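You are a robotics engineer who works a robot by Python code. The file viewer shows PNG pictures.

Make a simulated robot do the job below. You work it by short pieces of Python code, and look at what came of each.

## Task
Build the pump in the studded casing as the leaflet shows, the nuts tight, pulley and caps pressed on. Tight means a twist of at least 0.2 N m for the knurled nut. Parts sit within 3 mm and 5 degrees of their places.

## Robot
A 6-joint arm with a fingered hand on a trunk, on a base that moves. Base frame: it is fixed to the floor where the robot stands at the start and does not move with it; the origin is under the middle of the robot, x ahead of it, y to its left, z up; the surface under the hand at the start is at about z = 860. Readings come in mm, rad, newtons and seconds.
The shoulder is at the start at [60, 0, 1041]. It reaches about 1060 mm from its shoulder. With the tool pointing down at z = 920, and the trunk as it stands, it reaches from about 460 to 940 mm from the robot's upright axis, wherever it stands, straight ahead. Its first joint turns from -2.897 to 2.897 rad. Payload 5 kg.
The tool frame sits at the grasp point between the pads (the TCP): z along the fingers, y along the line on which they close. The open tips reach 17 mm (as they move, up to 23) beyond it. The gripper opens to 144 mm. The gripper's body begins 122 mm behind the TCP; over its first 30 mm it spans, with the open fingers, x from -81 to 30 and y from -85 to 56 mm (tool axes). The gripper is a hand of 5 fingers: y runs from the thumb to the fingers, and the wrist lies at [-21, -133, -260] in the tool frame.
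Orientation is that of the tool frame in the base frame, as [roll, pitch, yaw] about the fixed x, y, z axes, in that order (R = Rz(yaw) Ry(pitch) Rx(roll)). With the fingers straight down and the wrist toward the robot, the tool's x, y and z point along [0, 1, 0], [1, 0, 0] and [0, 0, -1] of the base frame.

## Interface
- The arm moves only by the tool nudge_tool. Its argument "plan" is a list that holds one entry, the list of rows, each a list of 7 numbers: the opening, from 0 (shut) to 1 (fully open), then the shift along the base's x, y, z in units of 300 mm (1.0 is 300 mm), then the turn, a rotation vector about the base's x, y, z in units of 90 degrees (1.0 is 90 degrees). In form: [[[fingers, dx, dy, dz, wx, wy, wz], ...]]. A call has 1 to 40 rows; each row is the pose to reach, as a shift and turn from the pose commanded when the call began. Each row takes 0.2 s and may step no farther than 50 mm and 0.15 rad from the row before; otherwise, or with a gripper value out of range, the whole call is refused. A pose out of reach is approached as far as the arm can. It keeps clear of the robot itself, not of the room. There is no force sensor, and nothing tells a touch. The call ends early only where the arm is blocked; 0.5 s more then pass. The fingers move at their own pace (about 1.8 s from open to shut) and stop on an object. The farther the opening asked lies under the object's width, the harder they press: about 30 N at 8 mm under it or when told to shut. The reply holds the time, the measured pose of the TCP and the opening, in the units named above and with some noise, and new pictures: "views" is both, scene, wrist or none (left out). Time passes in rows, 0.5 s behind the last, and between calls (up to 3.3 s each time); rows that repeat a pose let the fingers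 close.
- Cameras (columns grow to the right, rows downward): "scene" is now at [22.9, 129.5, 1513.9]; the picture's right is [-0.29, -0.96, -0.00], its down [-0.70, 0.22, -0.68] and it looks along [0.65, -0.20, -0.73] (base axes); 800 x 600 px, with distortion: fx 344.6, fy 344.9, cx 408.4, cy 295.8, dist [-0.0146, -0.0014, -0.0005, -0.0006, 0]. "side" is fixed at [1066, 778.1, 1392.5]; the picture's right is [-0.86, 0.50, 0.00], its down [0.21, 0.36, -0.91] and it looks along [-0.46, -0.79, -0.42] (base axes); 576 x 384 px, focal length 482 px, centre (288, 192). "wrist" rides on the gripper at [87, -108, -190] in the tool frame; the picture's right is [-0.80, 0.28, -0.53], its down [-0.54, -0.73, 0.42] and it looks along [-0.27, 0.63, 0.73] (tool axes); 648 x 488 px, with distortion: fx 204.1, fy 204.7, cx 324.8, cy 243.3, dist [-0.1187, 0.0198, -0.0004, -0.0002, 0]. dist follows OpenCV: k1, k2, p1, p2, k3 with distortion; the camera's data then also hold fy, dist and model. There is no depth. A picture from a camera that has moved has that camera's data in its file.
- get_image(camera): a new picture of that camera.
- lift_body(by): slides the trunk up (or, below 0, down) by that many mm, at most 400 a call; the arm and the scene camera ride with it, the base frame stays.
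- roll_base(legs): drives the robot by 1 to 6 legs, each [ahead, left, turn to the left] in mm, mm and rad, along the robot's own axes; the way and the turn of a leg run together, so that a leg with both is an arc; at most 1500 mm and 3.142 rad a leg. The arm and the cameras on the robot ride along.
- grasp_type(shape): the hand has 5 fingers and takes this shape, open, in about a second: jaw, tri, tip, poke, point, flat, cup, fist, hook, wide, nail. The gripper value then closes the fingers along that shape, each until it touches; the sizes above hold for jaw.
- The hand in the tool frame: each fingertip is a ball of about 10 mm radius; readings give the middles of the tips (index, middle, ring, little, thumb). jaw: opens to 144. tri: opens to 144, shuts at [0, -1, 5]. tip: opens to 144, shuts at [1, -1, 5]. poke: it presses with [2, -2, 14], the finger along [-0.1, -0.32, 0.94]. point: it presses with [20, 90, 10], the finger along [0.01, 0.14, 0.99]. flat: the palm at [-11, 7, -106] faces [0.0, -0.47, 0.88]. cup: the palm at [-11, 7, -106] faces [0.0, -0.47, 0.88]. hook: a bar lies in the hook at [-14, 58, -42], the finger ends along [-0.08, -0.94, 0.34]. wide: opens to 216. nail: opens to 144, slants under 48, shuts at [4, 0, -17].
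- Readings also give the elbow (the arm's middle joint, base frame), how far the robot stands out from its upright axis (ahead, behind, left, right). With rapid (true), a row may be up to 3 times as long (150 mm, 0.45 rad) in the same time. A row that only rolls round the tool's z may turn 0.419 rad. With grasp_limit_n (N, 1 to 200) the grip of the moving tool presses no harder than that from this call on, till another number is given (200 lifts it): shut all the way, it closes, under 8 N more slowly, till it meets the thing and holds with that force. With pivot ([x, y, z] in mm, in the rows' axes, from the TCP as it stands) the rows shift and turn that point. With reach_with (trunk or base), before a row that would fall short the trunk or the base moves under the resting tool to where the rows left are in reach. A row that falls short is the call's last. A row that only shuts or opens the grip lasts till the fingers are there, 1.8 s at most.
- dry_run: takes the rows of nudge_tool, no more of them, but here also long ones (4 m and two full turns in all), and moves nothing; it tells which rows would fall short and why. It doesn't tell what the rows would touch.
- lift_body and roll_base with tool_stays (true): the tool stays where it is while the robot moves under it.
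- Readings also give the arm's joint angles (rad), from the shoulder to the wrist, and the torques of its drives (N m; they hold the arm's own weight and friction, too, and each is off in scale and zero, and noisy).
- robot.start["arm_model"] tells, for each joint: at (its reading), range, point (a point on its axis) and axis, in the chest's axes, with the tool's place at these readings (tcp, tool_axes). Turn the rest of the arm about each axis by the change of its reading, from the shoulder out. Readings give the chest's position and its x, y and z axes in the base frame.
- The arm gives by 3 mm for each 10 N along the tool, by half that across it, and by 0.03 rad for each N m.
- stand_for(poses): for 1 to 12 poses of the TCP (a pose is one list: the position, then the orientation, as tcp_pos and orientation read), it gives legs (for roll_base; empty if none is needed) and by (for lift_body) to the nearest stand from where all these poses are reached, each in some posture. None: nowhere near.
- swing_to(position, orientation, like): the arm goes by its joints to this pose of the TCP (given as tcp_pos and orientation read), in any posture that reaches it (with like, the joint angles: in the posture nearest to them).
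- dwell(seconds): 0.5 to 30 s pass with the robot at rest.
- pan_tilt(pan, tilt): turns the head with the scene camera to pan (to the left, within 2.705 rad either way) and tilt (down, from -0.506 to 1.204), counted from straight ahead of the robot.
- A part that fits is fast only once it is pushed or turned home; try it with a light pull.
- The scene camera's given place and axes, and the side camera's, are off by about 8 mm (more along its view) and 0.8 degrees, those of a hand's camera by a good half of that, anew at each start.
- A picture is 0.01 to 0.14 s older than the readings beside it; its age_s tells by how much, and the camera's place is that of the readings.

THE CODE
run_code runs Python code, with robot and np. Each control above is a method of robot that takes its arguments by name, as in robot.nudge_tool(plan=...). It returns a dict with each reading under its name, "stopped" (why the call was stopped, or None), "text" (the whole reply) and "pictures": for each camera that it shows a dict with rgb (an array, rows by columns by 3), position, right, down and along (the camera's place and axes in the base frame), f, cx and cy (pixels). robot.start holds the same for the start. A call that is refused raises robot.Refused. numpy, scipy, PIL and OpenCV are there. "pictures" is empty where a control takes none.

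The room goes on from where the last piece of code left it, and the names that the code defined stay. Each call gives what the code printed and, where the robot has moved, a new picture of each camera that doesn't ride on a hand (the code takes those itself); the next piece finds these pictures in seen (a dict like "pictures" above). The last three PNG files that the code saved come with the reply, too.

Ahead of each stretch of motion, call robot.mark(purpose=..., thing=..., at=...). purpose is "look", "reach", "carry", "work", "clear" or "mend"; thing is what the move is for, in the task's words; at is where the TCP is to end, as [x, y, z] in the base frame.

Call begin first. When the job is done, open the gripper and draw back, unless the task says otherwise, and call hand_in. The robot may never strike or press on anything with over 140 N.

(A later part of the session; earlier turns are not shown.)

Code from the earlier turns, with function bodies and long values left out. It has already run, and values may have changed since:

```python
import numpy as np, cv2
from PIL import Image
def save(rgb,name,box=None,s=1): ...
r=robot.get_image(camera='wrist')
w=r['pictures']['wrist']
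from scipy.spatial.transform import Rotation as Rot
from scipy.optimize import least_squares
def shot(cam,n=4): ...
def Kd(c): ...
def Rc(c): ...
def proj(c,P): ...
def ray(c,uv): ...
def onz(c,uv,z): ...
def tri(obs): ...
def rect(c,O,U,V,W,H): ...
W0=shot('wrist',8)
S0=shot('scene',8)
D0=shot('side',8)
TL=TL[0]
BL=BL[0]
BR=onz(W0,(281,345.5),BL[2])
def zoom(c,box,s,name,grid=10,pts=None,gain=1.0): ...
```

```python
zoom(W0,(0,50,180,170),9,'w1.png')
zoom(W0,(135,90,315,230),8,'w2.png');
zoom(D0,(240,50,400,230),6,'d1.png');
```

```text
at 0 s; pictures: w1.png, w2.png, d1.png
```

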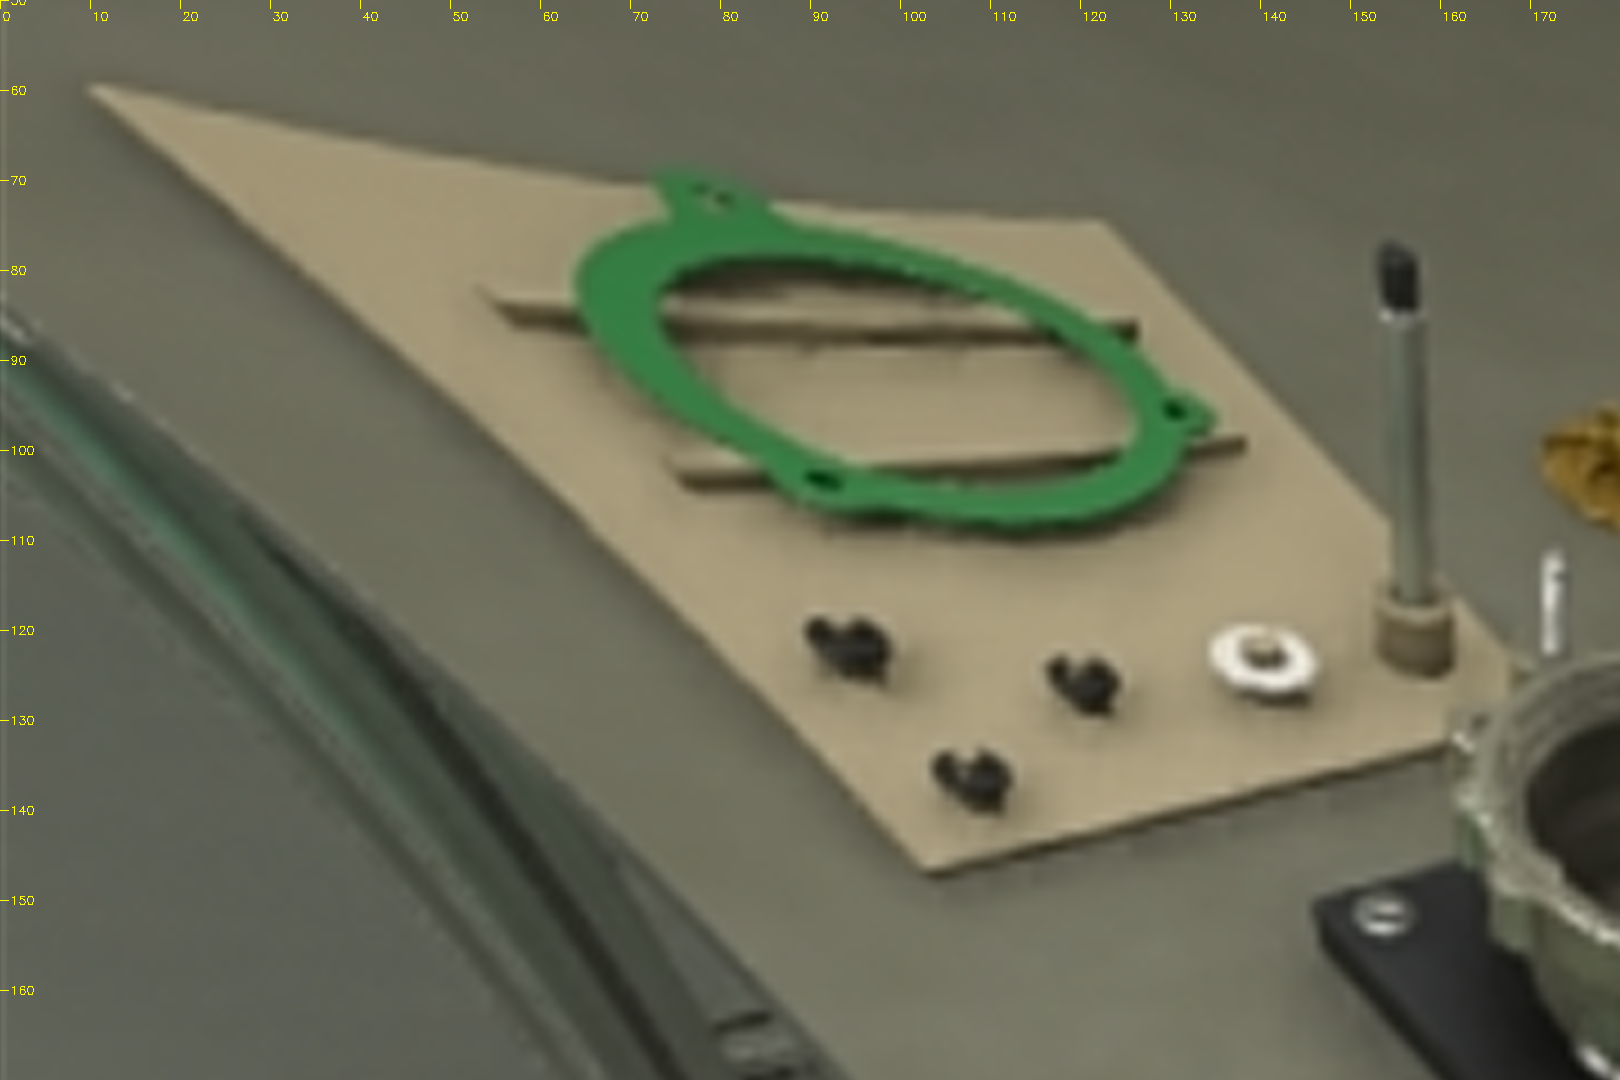

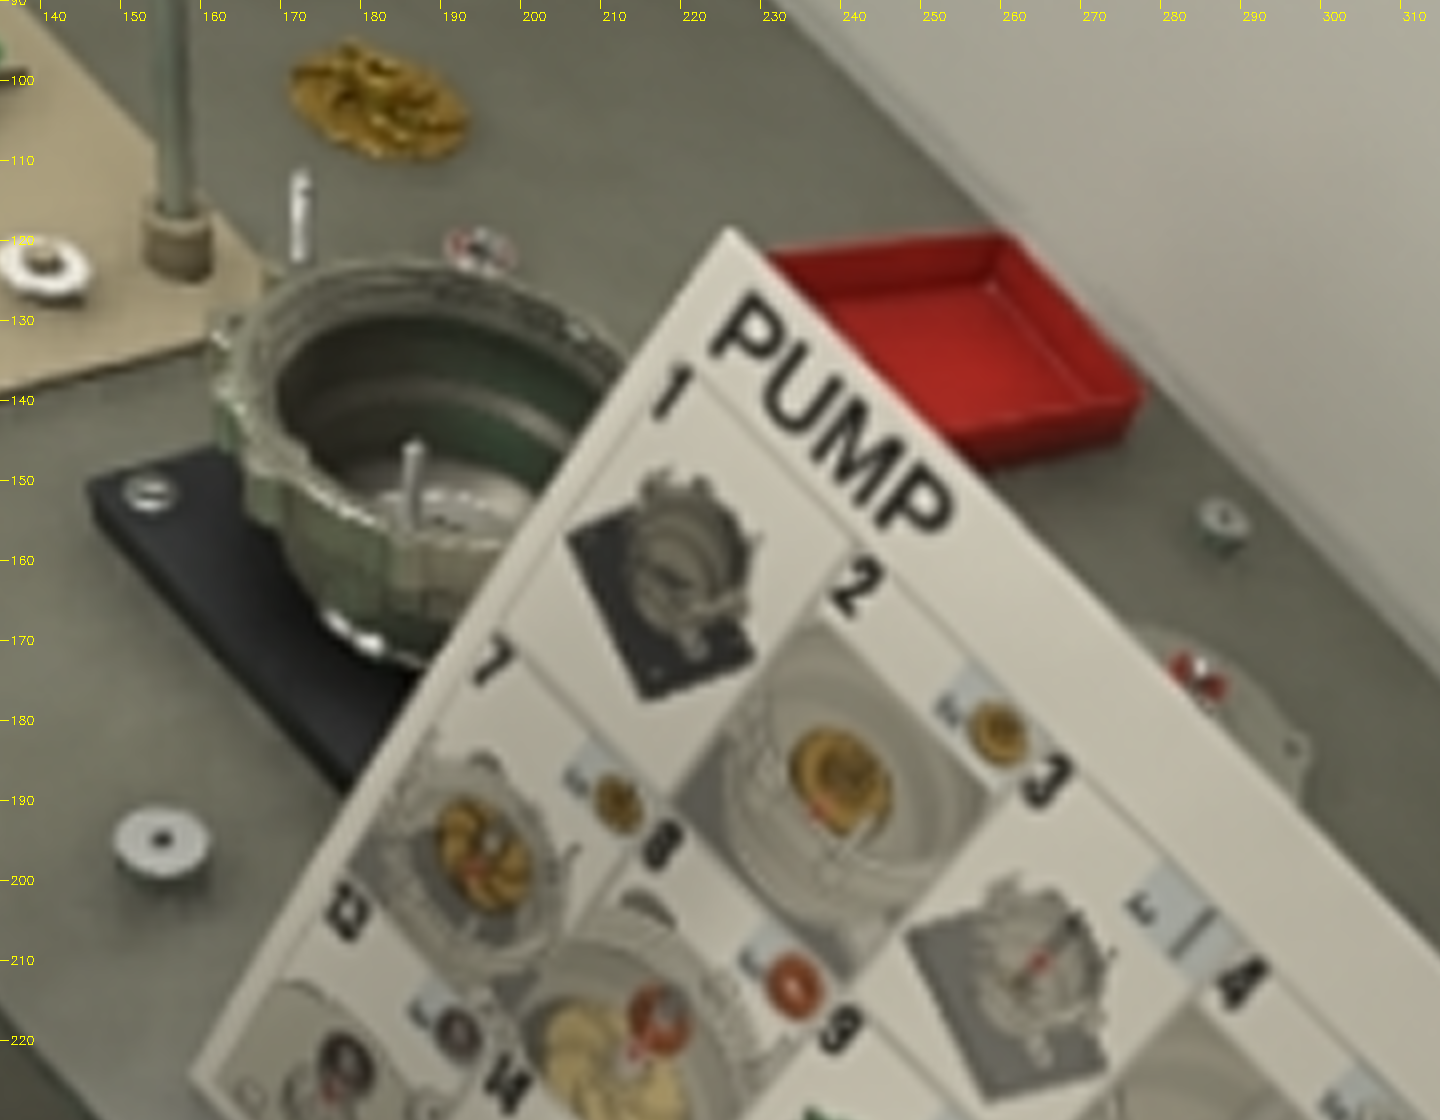

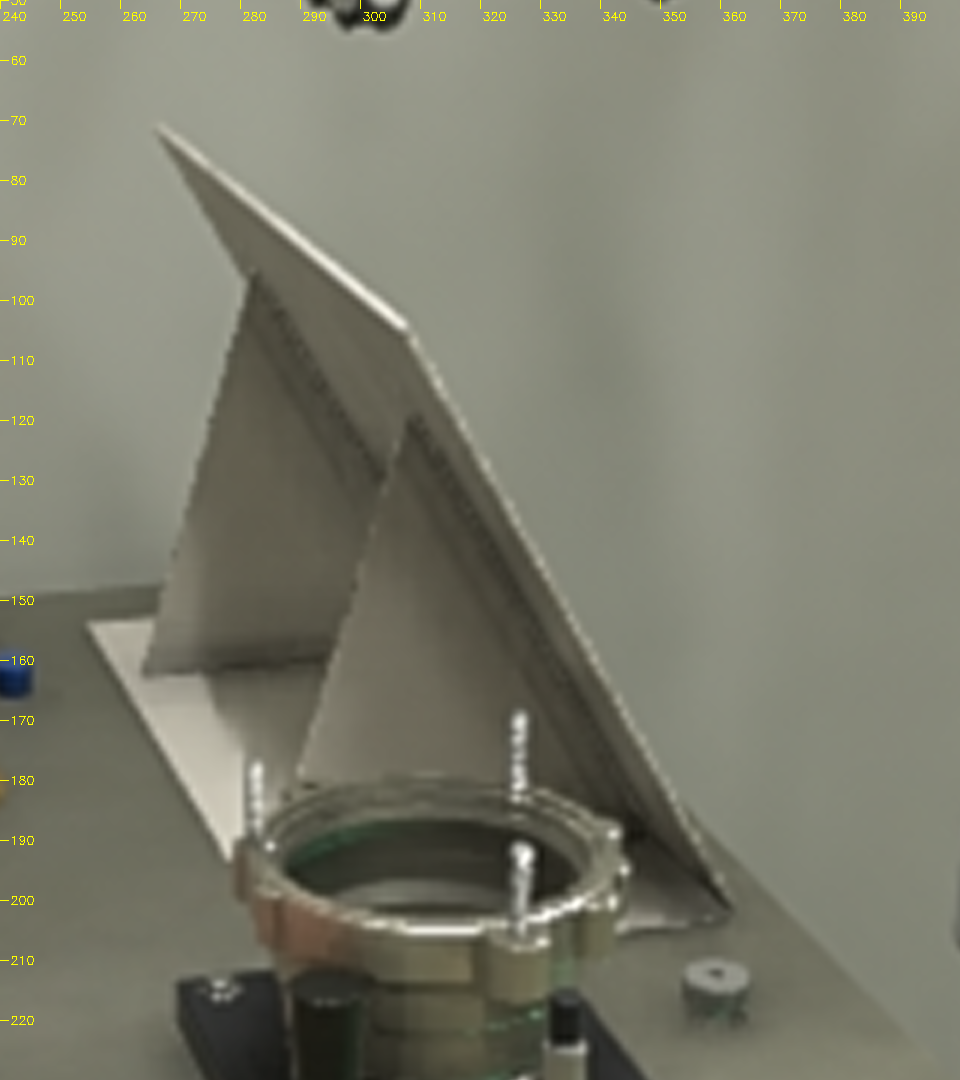

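```python
VIEWS={'S0':('scene',S0),'D0':('side',D0),'W0':('wrist',W0)}
OBS={}
def ob(v,**k):
    for n,uv in k.items(): OBS[(v,n)]=np.array(uv,float)
ob('S0',bFL=(201,372.4),bBL=(230.8,303.2),bBR=(337.3,301),bFR=(326.7,369.8),g1=(221.8,334.5),g2=(269.7,311.3),g3=(266.8,347.8),shaft=(307.6,268.7),st1=(361.2,278.5),st2=(404.3,257),st3=(415,290),nut1=(418.3,359.6),nut2=(428.2,224),bear=(337.6,277),scFL=(363.2,331.4),scBR=(426.3,292.3),lTL=(455.5,232.8),imp1=(298.8,269.7))
ob('D0',bFL=(486.5,350.7),bBL=(366.5,376.7),bBR=(310,273),bFR=(404.3,258.5),g1=(427.7,348.3),g2=(362,316.8),g3=(414.2,299.2),shaft=(334.2,216),st1=(327,191.3),st2=(282.7,177.3),st3=(326.5,169),nut1=(359.4,212.2),nut2=(142.8,228.2),bear=(270,279),scFL=(349.5,239.4),scBR=(276.7,214.7),lTL=(307.5,104.3),imp1=(269.7,313.4))
ob('W0',bFL=(9.5,59.5),bBL=(122.5,74.5),bFR=(103,147),g1=(79,71.5),g2=(130.4,95.5),g3=(91.3,103.2),shaft=(155.2,78),st1=(172.6,111.5),st3=(186.6,145.6),nut1=(155.3,194.9),nut2=(288,154.5),bear=(195,121),scFL=(153.7,151.6),lTL=(226.1,118.4))
CAL={'scene':np.zeros(6),'side':np.zeros(6),'wrist':np.zeros(6)}
def corr(c,d):
    R=Rc(c); n=dict(c); n['position']=c['position']+d[:3]@R
    R2=Rot.from_rotvec(d[3:]*1e-3).as_matrix().T@R
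    n['right'],n['down'],n['along']=R2; return n
VD={}
def cam(v):
    t,c=VIEWS[v]; return corr(c,CAL[t]+VD.get(v,0))
PT={}
SIG={'scene':[6,6,9,10,10,10],'side':[6,6,9,10,10,10],'wrist':[3.5,3.5,5,6,6,6]}
EXTRA=[]
def BA(verbose=True,sv=(.25,.25,.25,.7,.7,.7)):
    names=sorted({n for v,n in OBS}); names=[n for n in names if sum(1 for v,m in OBS if m==n)>=2]
    vs=[v for v in VIEWS if any(k[0]==v for k in OBS)]
    for n in names:
        if n not in PT: PT[n]=tri([(cam(v),OBS[(v,m)]) for v,m in OBS if m==n])[0]
    ts=list(CAL); ix={n:i for i,n in enumerate(names)}
    vo={v:[n for n in names if (v,n) in OBS] for v in vs}
    x0=np.concatenate([CAL[t] for t in ts]+[VD.get(v,np.zeros(6)) for v in vs]+[PT[n] for n in names])
    def un(x): return {t:x[6*i:6*i+6] for i,t in enumerate(ts)},{v:x[18+6*i:24+6*i] for i,v in enumerate(vs)},x[18+6*len(vs):].reshape(-1,3)
    def f(x):
        C,V,P=un(x); r=[C[t]/SIG[t] for t in ts]+[V[v]/np.array(sv) for v in vs]
        for v in vs:
            if not vo[v]: continue
            t,c=VIEWS[v]; cc=corr(c,C[t]+V[v])
            e=(proj(cc,P[[ix[n] for n in vo[v]]])-np.array([OBS[(v,n)] for n in vo[v]])).ravel()/0.35
            r.append(np.sign(e)*np.sqrt(2*4*(np.sqrt(1+e*e/4)-1)))
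        Pd={n:P[ix[n]] for n in names}
        for g in EXTRA: r.append(np.atleast_1d(g(Pd)))
        return np.concatenate(r)
    s=least_squares(f,x0,method='lm'); C,V,P=un(s.x)
    CAL.update(C);VD.update(V)
    cov=np.linalg.inv(s.jac.T@s.jac); sd=np.sqrt(np.diag(cov)); Cs,Vs,Ps=un(sd)
    for n in names: PT[n]=P[ix[n]]
    if verbose:
        for t in ts: print(t,C[t],Cs[t])
        for n in names:
            es={v:np.linalg.norm(proj(cam(v),PT[n])-OBS[(v,n)]) for v in vs if (v,n) in OBS}
            print(n,PT[n],Ps[ix[n]],len(es),{v:round(float(e),1) for v,e in es.items() if e>0.7})
EXTRA=[lambda P:[(P[a][2]-P['bFL'][2])/.2 for a in ['bBL','bBR','bFR']]+[(P['g1'][2]-P[a][2])/.3 for a in['g2','g3']]+[(P['st1'][2]-P[a][2])/.3 for a in['st2','st3']]+[(P['nut1'][2]-P['nut2'][2])/.2,(P['scFL'][2]-P['scBR'][2])/.2]]
BA()
D=cam('D0'); zt=PT['bFL'][2]-3
for n,uv,h in [('bush',(247.8,247),15),('cover',(197.5,202),18),('imp2',(227.5,175.7),18),('diff',(170,174),16),('nut3',(189,185),16),('red',(214.7,166.3),14),('blue',(242,160),14),('seal',(232.3,153.5),8),('pulley',(200.7,154),16),('lfootBR',(254.5,153.7),2),('tableBR',(121,160),0),('post',(295,214),90)]:
    print(n,onz(D,uv,zt+h))
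```

```text
scene [ 4.22  4.56  1.06 -1.22 -4.58 -0.06] [3.64 3.28 4.45 2.63 4.04 3.15]
side [ 0.24  1.37 -0.88  0.03  6.37  2.77] [4.74 4.42 7.44 2.87 3.59 2.45]
wrist [ 0.59 -2.02 -1.05  0.56 -2.53  3.69] [3.03 3.12 3.89 3.   2.52 3.1 ]
bBL [705.89 389.99 863.17] [4.26 4.64 4.67] 3 {}
bBR [633.67 129.86 863.21] [4.   3.76 4.66] 2 {}
bFL [514.31 442.49 863.17] [3.8  4.69 4.66] 3 {}
bFR [441.41 182.97 863.18] [3.52 3.63 4.66] 3 {}
bear [713.82 116.09 869.99] [4.26 3.79 4.67] 3 {}
g1 [598.2  401.33 874.39] [3.95 4.57 4.6 ] 3 {}
g2 [637.75 292.98 874.37] [4.01 4.19 4.61] 3 {}
g3 [529.81 302.08 874.33] [3.73 4.1  4.6 ] 3 {}
imp1 [766.2  211.8  877.36] [4.44 4.15 4.66] 2 {}
lTL [ 492.51 -107.62 1123.13] [3.71 3.08 3.82] 3 {}
nut1 [403.12 -10.75 873.2 ] [3.49 3.22 4.72] 3 {}
nut2 [ 865.96 -193.84  873.2 ] [5.13 3.95 4.72] 3 {}
scBR [582.98 -90.27 878.92] [3.99 3.45 4.65] 2 {}
scFL [507.57  87.48 878.95] [3.66 3.45 4.65] 3 {}
shaft [ 616.28  176.19 1003.07] [3.88 3.7  4.1 ] 3 {}
st1 [557.98  70.08 995.56] [3.75 3.38 4.16] 3 {}
st2 [597.49 -37.68 995.55] [3.94 3.34 4.17] 2 {}
st3 [490.57 -29.01 995.58] [3.63 3.18 4.17] 3 {}
bush [702.25  -0.26 875.17]
cover [ 716.47 -249.08  878.17]
imp2 [ 584.63 -365.4   878.17]
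diff [ 716.24 -462.95  876.17]
nut3 [ 697.03 -362.89  876.17]
red [ 583.84 -458.79  874.17]
blue [ 492.76 -465.12  874.17]
seal [ 487.45 -547.44  868.17]
pulley [ 582.67 -572.87  876.17]
lfootBR [ 420.52 -524.92  862.17]
tableBR [ 800.14 -689.3   860.17]
post [617.49  46.65 950.17]
at 0 s; pictures: none, as the robot has not moved
```

```python
AM=robot.start['arm_model']
Q0=np.array(AM['at']);AP=np.array(AM['point']);AX=np.array(AM['axis']);QR=np.array(AM['range'])
TCP0=np.array(AM['tcp']);RT0=np.array(AM['tool_axes']).T
def fk(q):
    R=np.eye(3);t=np.zeros(3);pts=[]
    for i in range(7):
        pts.append(R@AP[i]+t)
        if i==2: continue
        Ri=Rot.from_rotvec(AX[i]/np.linalg.norm(AX[i])*(q[i]-Q0[i])).as_matrix()
        t=t+R@(AP[i]-Ri@AP[i]);R=R@Ri
    return R@TCP0+t,R@RT0,np.array(pts)
JI=[0,1,3,4,5,6]
def ik(p,R,q,chest):
    q=np.array(q,float)
    def f(x):
        qq=q.copy();qq[JI]=x;a,b,_=fk(qq)
        return np.r_[a+chest-p,200*Rot.from_matrix(b@R.T).as_rotvec()]
    s=least_squares(f,q[JI],method='lm');q[JI]=s.x
    return q,np.linalg.norm(s.fun)
RD=np.array([[0,1,0],[1,0,0],[0,0,-1.]]).T
def Ry(deg,tilt=None):
    R=Rot.from_euler('z',deg,degrees=True).as_matrix()@RD
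    return R if tilt is None else R@Rot.from_rotvec(np.radians(tilt)).as_matrix()
def pose(r): return np.array(r['tcp_pos']),Rot.from_euler('xyz',r['orientation']).as_matrix()
ch=np.array(robot.start['chest position'])
for name,p in [('casing',(545,0,980)),('bush',(702,0,880)),('blue',(493,-465,875)),('diff',(716,-463,875))]:
    print(name)
    for sg in (1,-1):
        q,_=ik(np.array(p),Ry(0),[0,0.3,0,1.5,0,1.0,0],ch) if False else (Q0.copy(),0)
        for a in np.linspace(0,1,8): q,e=ik(np.array([250,-380,1197])*(1-a)+a*np.array(p),Ry(0),q,ch)
        for yaw in range(0,181,10):
            q,e=ik(np.array(p),Ry(sg*yaw),q,ch)
            if yaw%30==0: print(sg*yaw,q,round(e,1),'OUT' if ((q<QR[:,0]-1e-6)|(q>QR[:,1]+1e-6)).any() else '', fk(q)[2][3]+ch)
zoom(D0,(270,0,380,70),10,'d1.png',gain=1.3);
```

```text
casing
0 [ 0.06 -0.19  0.    2.24 -0.04  0.52 -0.26] 0.0  [  30.54    3.07 1395.2 ]
30 [ 0.22 -0.09  0.    2.14  0.47  0.82 -1.41] 0.0  [  68.19   -0.69 1396.3 ]
60 [ 0.28  0.09  0.    1.95  0.39  1.25 -2.03] 0.0  [ 127.87  -18.61 1389.29]
90 [ 0.26  0.27  0.    1.72  0.13  1.66 -2.53] 0.0  [ 188.41  -32.94 1370.62]
120 [ 0.18  0.43  0.    1.5  -0.21  2.04 -3.03] 0.0 OUT [ 238.58  -32.03 1346.47]
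150 [ 0.08  0.52  0.    1.36 -0.6   2.35 -3.58] 0.0 OUT [ 269.61  -15.76 1327.5 ]
180 [-0.03  0.54  0.    1.33 -0.94  2.47 -4.07] 0.0 OUT [ 274.96    8.2  1323.92]
0 [ 0.06 -0.19  0.    2.24 -0.04  0.52 -0.26] 0.0  [  30.54    3.07 1395.2 ]
-30 [-0.13 -0.17  0.    2.22 -0.84  0.76  0.89] 0.0  [  40.46   -1.34 1395.87]
-60 [-0.25 -0.02  0.    2.07 -1.07  1.21  1.34] 0.0  [  90.07    9.03 1395.03]
-90 [-0.28  0.16  0.    1.86 -1.12  1.64  1.57] 0.0  [ 151.9    27.43 1383.27]
-120 [-0.23  0.34  0.    1.63 -1.13  2.02  1.73] 0.0  [ 209.61   36.29 1361.41]
-150 [-0.14  0.47  0.    1.43 -1.09  2.33  1.91] 0.0  [ 253.35   28.73 1337.88]
-180 [-0.03  0.54  0.    1.33 -0.94  2.47  2.21] 0.0  [ 274.96    8.2  1323.92]
bush
0 [ 0.04  0.36  0.    1.87  0.02  0.32 -0.21] 0.0  [ 219.44   -5.85 1358.52]
30 [ 0.16  0.44  0.    1.74  0.61  0.66 -1.44] 0.0  [ 243.45  -28.27 1343.95]
60 [ 0.21  0.6   0.    1.49  0.45  1.15 -1.99] 0.0  [ 286.73  -47.43 1310.37]
90 [ 0.2   0.8   0.    1.15  0.15  1.65 -2.46] 0.0  [ 336.12  -54.84 1257.75]
120 [ 0.14  1.04  0.    0.73 -0.29  2.22 -3.03] 0.0 OUT [ 381.66  -45.76 1185.03]
150 [ 0.06  1.26  0.    0.34 -1.25  3.14 -4.17] 6.3 OUT [ 407.59  -21.48 1112.69]
180 [-0.03  1.19  0.    0.45 -1.55  3.14 -4.68] 12.6 OUT [ 402.95   10.32 1134.48]
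0 [ 0.04  0.36  0.    1.87  0.02  0.32 -0.21] 0.0  [ 219.44   -5.85 1358.52]
-30 [-0.09  0.38  0.    1.84 -0.94  0.59  1.08] 0.0  [ 225.6    16.3  1355.06]
-60 [-0.18  0.49  0.    1.66 -1.08  1.08  1.42] 0.0  [ 258.81   38.21 1333.21]
-90 [-0.21  0.68  0.    1.37 -1.12  1.57  1.56] 0.0  [ 305.91   53.56 1292.16]
-120 [-0.18  0.89  0.    1.   -1.19  2.08  1.62] 0.0  [ 354.83   54.56 1232.22]
-150 [-0.11  1.16  0.    0.53 -1.52  2.81  1.43] 0.0  [ 397.27   39.07 1146.96]
-180 [-0.03  1.19  0.    0.45 -1.55  3.14  1.6 ] 12.6 OUT [ 402.95   10.32 1134.48]
blue
0 [ 1.02  0.52  0.    1.64  0.56  0.92 -1.79] 0.0  [ 169.13 -176.44 1329.  ]
30 [ 1.03  0.7   0.    1.34  0.3   1.41 -2.26] 0.0  [ 191.88 -220.47 1285.81]
60 [ 0.99  0.91  0.    0.97 -0.06  1.93 -2.76] 0.0  [ 225.62 -253.9  1225.43]
90 [ 0.92  1.16  0.    0.53 -0.64  2.57 -3.48] 0.0 OUT [ 265.37 -269.99 1145.29]
120 [ 0.83  1.21  0.    0.43 -1.42  3.14 -4.46] 8.7 OUT [ 291.66 -254.3  1128.46]
150 [ 0.74  1.19  0.    0.47 -1.72  3.14 -4.97] 2.9 OUT [ 312.42 -230.94 1135.69]
180 [ 0.67  0.97  0.    0.87 -2.7   4.   -6.11] 0.0 OUT [ 307.22 -193.04 1207.25]
0 [ 1.02  0.52  0.    1.64  0.56  0.92 -1.79] 0.0  [ 169.13 -176.44 1329.  ]
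-30 [ 0.94  0.39  0.    1.84  0.57  0.46 -1.1 ] 0.0  [ 160.02 -135.12 1353.71]
-60 [ 0.8   0.34  0.    1.9  -0.59  0.35  0.59] 0.0  [ 168.37 -111.48 1360.24]
-90 [ 0.68  0.41  0.    1.8  -1.05  0.78  1.3 ] 0.0  [ 197.71 -110.22 1349.18]
-120 [ 0.61  0.56  0.    1.57 -1.1   1.27  1.51] 0.0  [ 240.17 -126.19 1319.72]
-150 [ 0.62  0.75  0.    1.25 -1.13  1.76  1.62] 0.0  [ 280.51 -155.11 1271.99]
-180 [ 0.67  0.97  0.    0.87 -1.23  2.29  1.65] 0.0  [ 307.15 -193.04 1207.35]
diff
0 [ 0.75  0.94  0.    0.92  0.3   1.   -1.3 ] 0.0  [ 286.56 -209.37 1216.56]
30 [ 0.78  1.34  0.    0.21  0.12  1.68 -1.86] 8.9  [ 310.07 -248.36 1083.66]
60 [ 0.78  1.34  0.    0.21  0.04  1.88 -2.39] 48.2  [ 311.8  -246.5  1084.26]
90 [ 0.73  1.32  0.    0.21 -0.2   2.09 -2.95] 81.9  [ 321.55 -235.18 1089.28]
120 [ 0.66  1.31  0.    0.21 -0.55  2.27 -3.54] 101.8 OUT [ 337.51 -214.98 1094.37]
150 [ 0.57  1.31  0.    0.21 -0.94  2.35 -4.12] 102.3 OUT [ 355.3  -189.89 1094.51]
180 [ 0.5   1.32  0.    0.21 -1.21  2.31 -4.59] 83.1 OUT [ 369.27 -167.8  1089.54]
0 [ 0.75  0.94  0.    0.92  0.3   1.   -1.3 ] 0.0  [ 286.56 -209.37 1216.56]
-30 [ 0.67  0.8   0.    1.17  0.01  0.62 -0.42] 0.0  [ 280.69 -172.16 1259.35]
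-60 [ 0.56  0.8   0.    1.17 -0.68  0.75  0.61] 0.0  [ 297.99 -148.73 1258.49]
-90 [ 0.48  0.95  0.    0.9  -1.    1.24  1.01] 0.0  [ 335.76 -142.66 1213.36]
-120 [ 0.45  1.34  0.    0.21 -1.28  1.94  0.99] 10.6  [ 378.41 -151.66 1083.57]
-150 [ 0.46  1.34  0.    0.21 -1.31  2.15  1.32] 49.9  [ 376.96 -154.41 1084.41]
-180 [ 0.5   1.32  0.    0.21 -1.21  2.31  1.69] 83.1  [ 369.27 -167.8  1089.54]
at 0 s; pictures: d1.png
```

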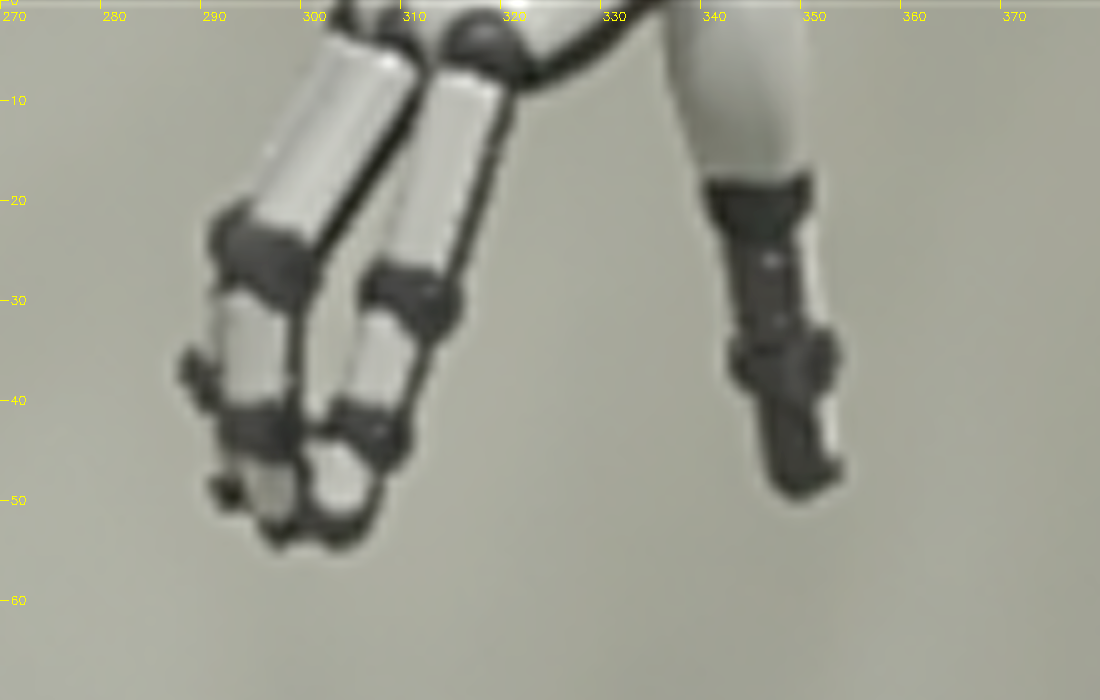

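```python
from scipy.spatial.transform import Slerp
from scipy.interpolate import PchipInterpolator
CMD={'p':np.array([250.,-380,1197.3]),'R':RD.copy(),'g':1.0}
LAST={}
def rep(r):
    LAST.clear();LAST.update(r)
    p,R=pose(r)
    print('t',r['time'],'stop',r['stopped'],'tcp',p,'err',p-CMD['p'],'rot err(deg)',np.degrees(Rot.from_matrix(R@CMD['R'].T).as_rotvec()),'gap',r['finger_gap'])
    print('  tips',np.array(r['fingertips']).tolist());print('  q',r['joint angles'],'tau',r['joint torques'],'chest',r['chest position'])
def mkrows(seq):
    return [[float(np.clip(g,0,1))]+list((p-CMD['p'])/300)+list(Rot.from_matrix(R@CMD['R'].T).as_rotvec()/(np.pi/2)) for p,R,g in seq]
def send(seq,quiet=False,**k):
    for i in range(0,len(seq),40):
        s=seq[i:i+40]
        r=robot.nudge_tool(plan=[[[float(a) for a in row] for row in mkrows(s)]],**k)
        CMD.update(p=s[-1][0].copy(),R=s[-1][1].copy(),g=s[-1][2])
        if r['stopped']:
            print('STOPPED',r['text']);break
    if quiet: LAST.clear();LAST.update(r)
    else: rep(r)
    return r
def path(wps,v=40,w=0.13,ease=True,start=None):
    # wps: (p,R,g), None keeps the one before; a smooth curve through them
    st=start or (CMD['p'],CMD['R'],CMD['g'])
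    P=[st[0]];Rs=[st[1]];G=[st[2]]
    for p,R,g in wps:
        P.append(P[-1] if p is None else np.array(p,float));Rs.append(Rs[-1] if R is None else R);G.append(G[-1] if g is None else g)
    P=np.array(P);RR=Rot.from_matrix(np.array(Rs))
    d=[max(np.linalg.norm(P[i+1]-P[i])/v,(RR[i+1]*RR[i].inv()).magnitude()/w,abs(G[i+1]-G[i])*8,1e-3) for i in range(len(P)-1)]
    T=np.r_[0,np.cumsum(d)];fp=PchipInterpolator(T,P) if len(T)>2 else (lambda t:P[0]+(P[1]-P[0])*t/T[1]);sl=Slerp(T,RR)
    n=int(np.ceil(T[-1]))+(2 if ease and T[-1]>1.5 else 0)
    while True:
        wt=np.ones(n)
        if ease and n>=4: wt[0]=wt[-1]=0.35; wt[1]=wt[-2]=0.75
        ts=np.clip(np.cumsum(wt)/wt.sum()*T[-1],0,T[-1])
        seq=[(np.array(fp(t)),sl(t).as_matrix(),float(np.interp(t,T,G))) for t in ts]
        a=[st]+seq
        if all(np.linalg.norm(a[i+1][0]-a[i][0])<49 and Rot.from_matrix(a[i+1][1]@a[i][1].T).magnitude()<0.148 for i in range(n)): return seq
        n+=1
def dry(seq): print(robot.dry_run(plan=[[[float(a) for a in row] for row in mkrows(seq[:40])]])['text'])
def go(*wps,v=40,w=0.13,**k): return send(path(wps,v,w),**k)
def view(name,t,n=5):
    c=shot(t,n);VIEWS[name]=(t,c);return cam(name)
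robot.mark(purpose='reach',thing='brass bush',at=[702,0,880])
r=robot.grasp_type(shape='tip');rep(r)
seq=path([((560,-140,1195),Ry(0),0.3)])
dry(seq)
send(seq)
W1=view('W1','wrist');S1=view('S1','scene');D1=view('D1','side')
zoom(W1,(0,0,648,488),2.2,'w.png',grid=50);zoom(D1,(150,0,400,150),6,'d.png');zoom(S1,(300,60,700,400),4,'s.png',grid=20);
```

```text
t 0.9 stop None tcp [ 249.9 -379.7 1197.2] err [-0.1  0.3 -0.1] rot err(deg) [-0.   -0.03 -0.05] gap 139.8
  tips [[2.1, 75.8, 6.0], [-13.4, -5.2, -59.8], [-37.0, -10.3, -76.3], [-51.9, -13.4, -80.5], [0.3, -82.6, 3.1]]
  q [1.429, -0.117, 0.0, 1.634, 0.052, 1.85, -2.011] tau [-0.18, -14.47, -0.19, -15.43, 2.61, 0.97, -0.05] chest [-0.4, 0.5, 1040.3]
every row is in reach
fingertips at the last pose, as now bent (base frame): [[636.0, -139.0, 1190.0], [555.0, -153.0, 1257.0], [549.0, -177.0, 1272.0], [547.0, -192.0, 1277.0], [477.0, -140.0, 1193.0]]
t 4.5 stop None tcp [ 560.4 -141.2 1194.6] err [ 0.4 -1.2 -0.4] rot err(deg) [ 0.   -0.03  0.01] gap 41.8
  tips [[0.0, 30.9, 6.6], [-13.1, -5.1, -68.0], [-35.7, -9.7, -79.8], [-50.5, -12.0, -87.6], [0.0, -32.5, 3.7]]
  q [0.417, -0.129, 0.0, 1.653, -0.045, 1.213, -0.826] tau [-0.55, -16.71, 0.15, -17.8, 1.03, -1.26, 0.06] chest [-0.1, 1.1, 1040.5]
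at 5 s; pictures: scene, side, w.png, d.png, s.png
```

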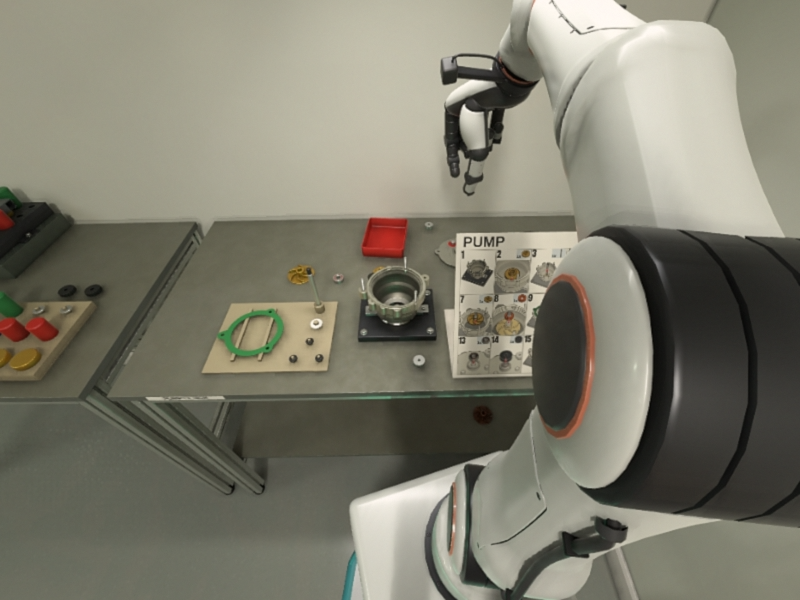

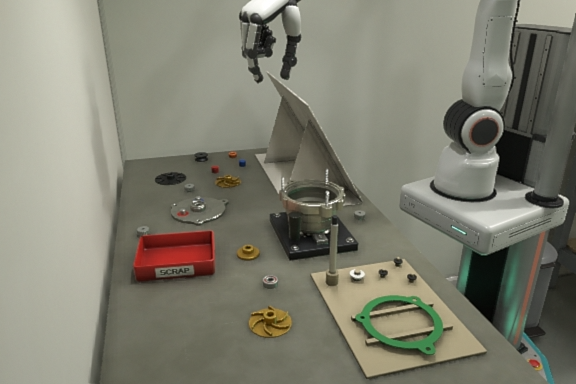

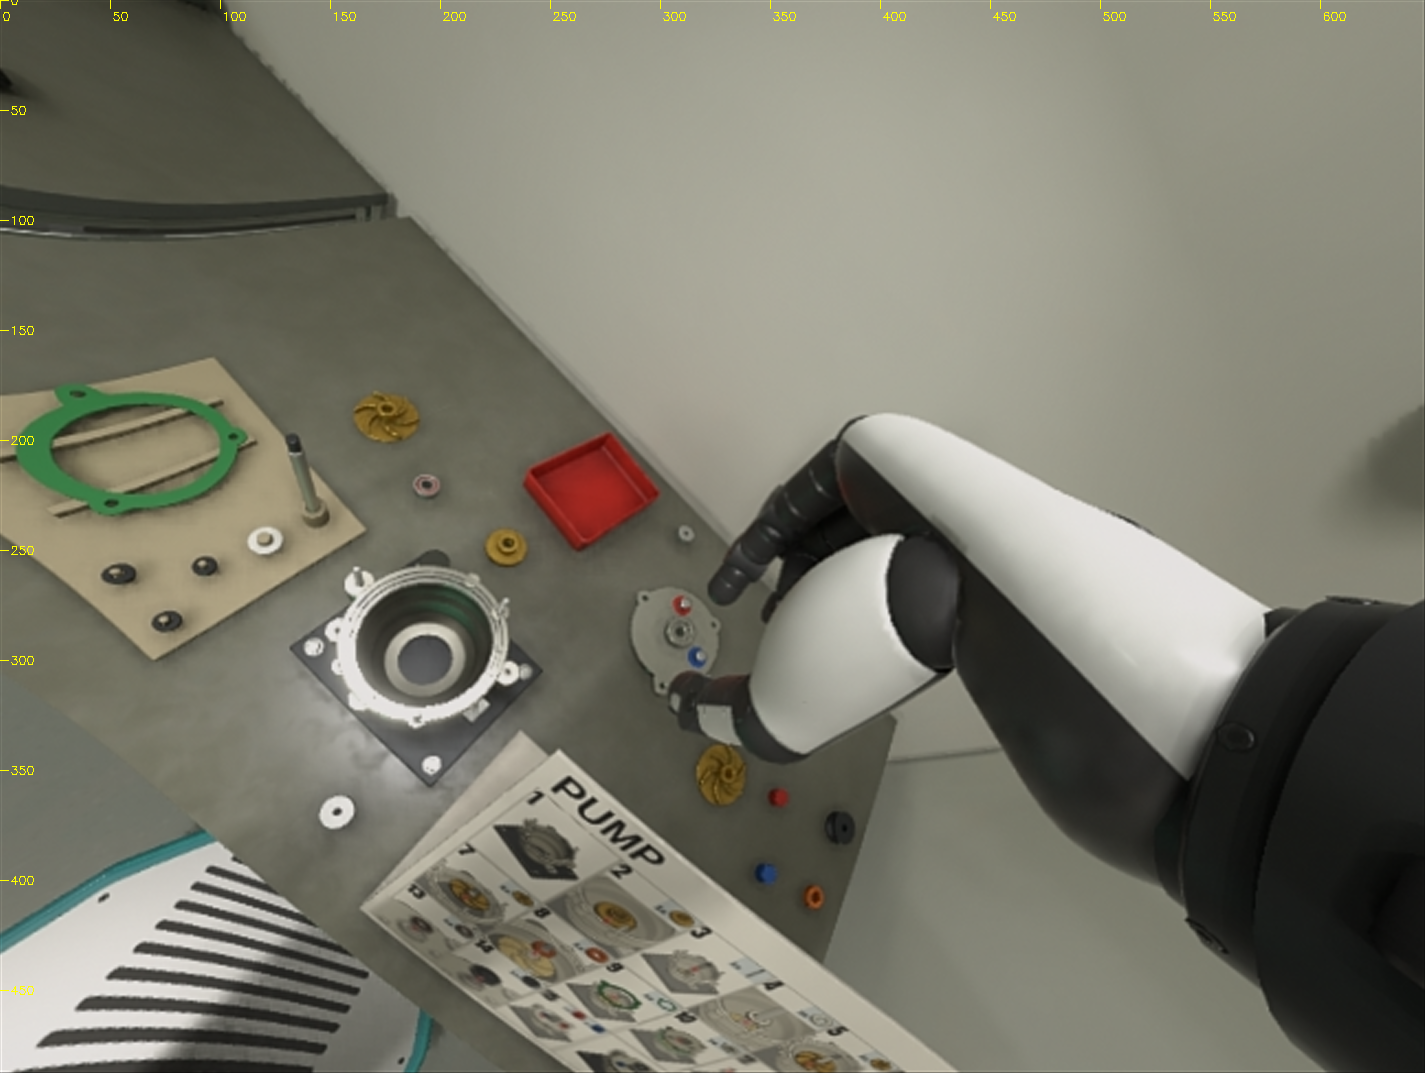

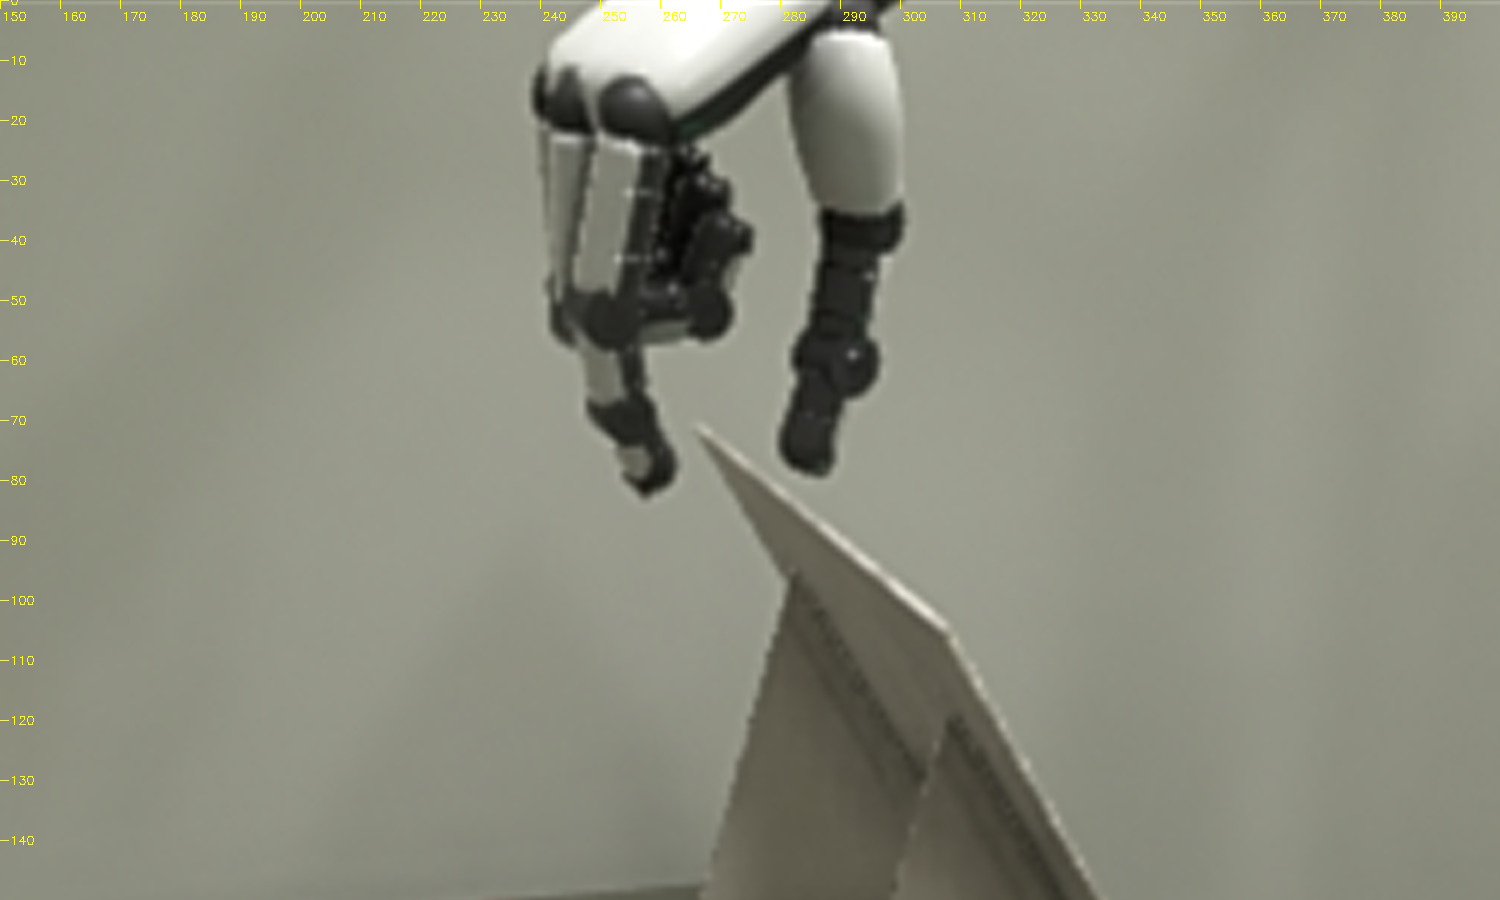

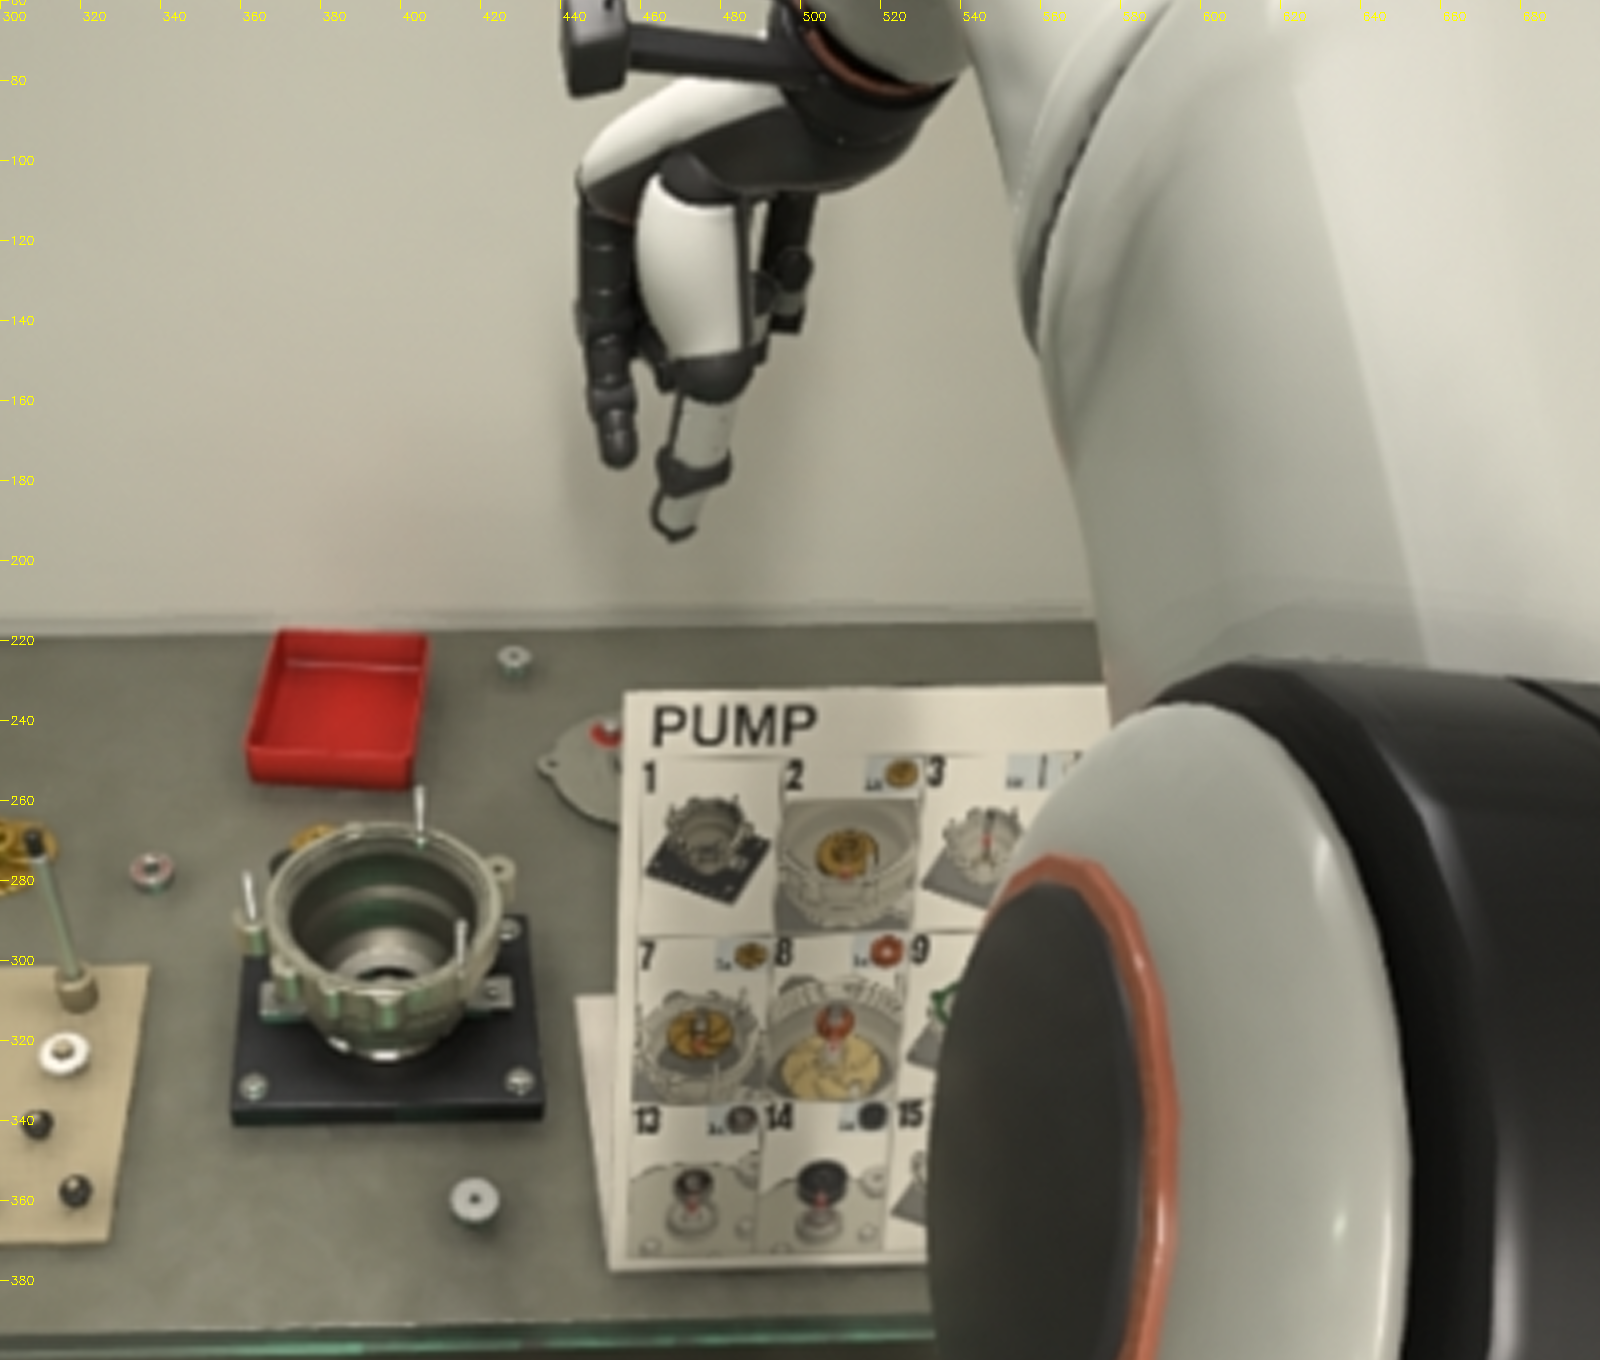

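```python
zoom(W1,(0,155,200,310),8,'w1.png');zoom(W1,(125,225,265,385),8,'w2.png');zoom(W1,(270,230,410,425),7,'w3.png');
```

```text
at 5 s; pictures: w1.png, w2.png, w3.png
```

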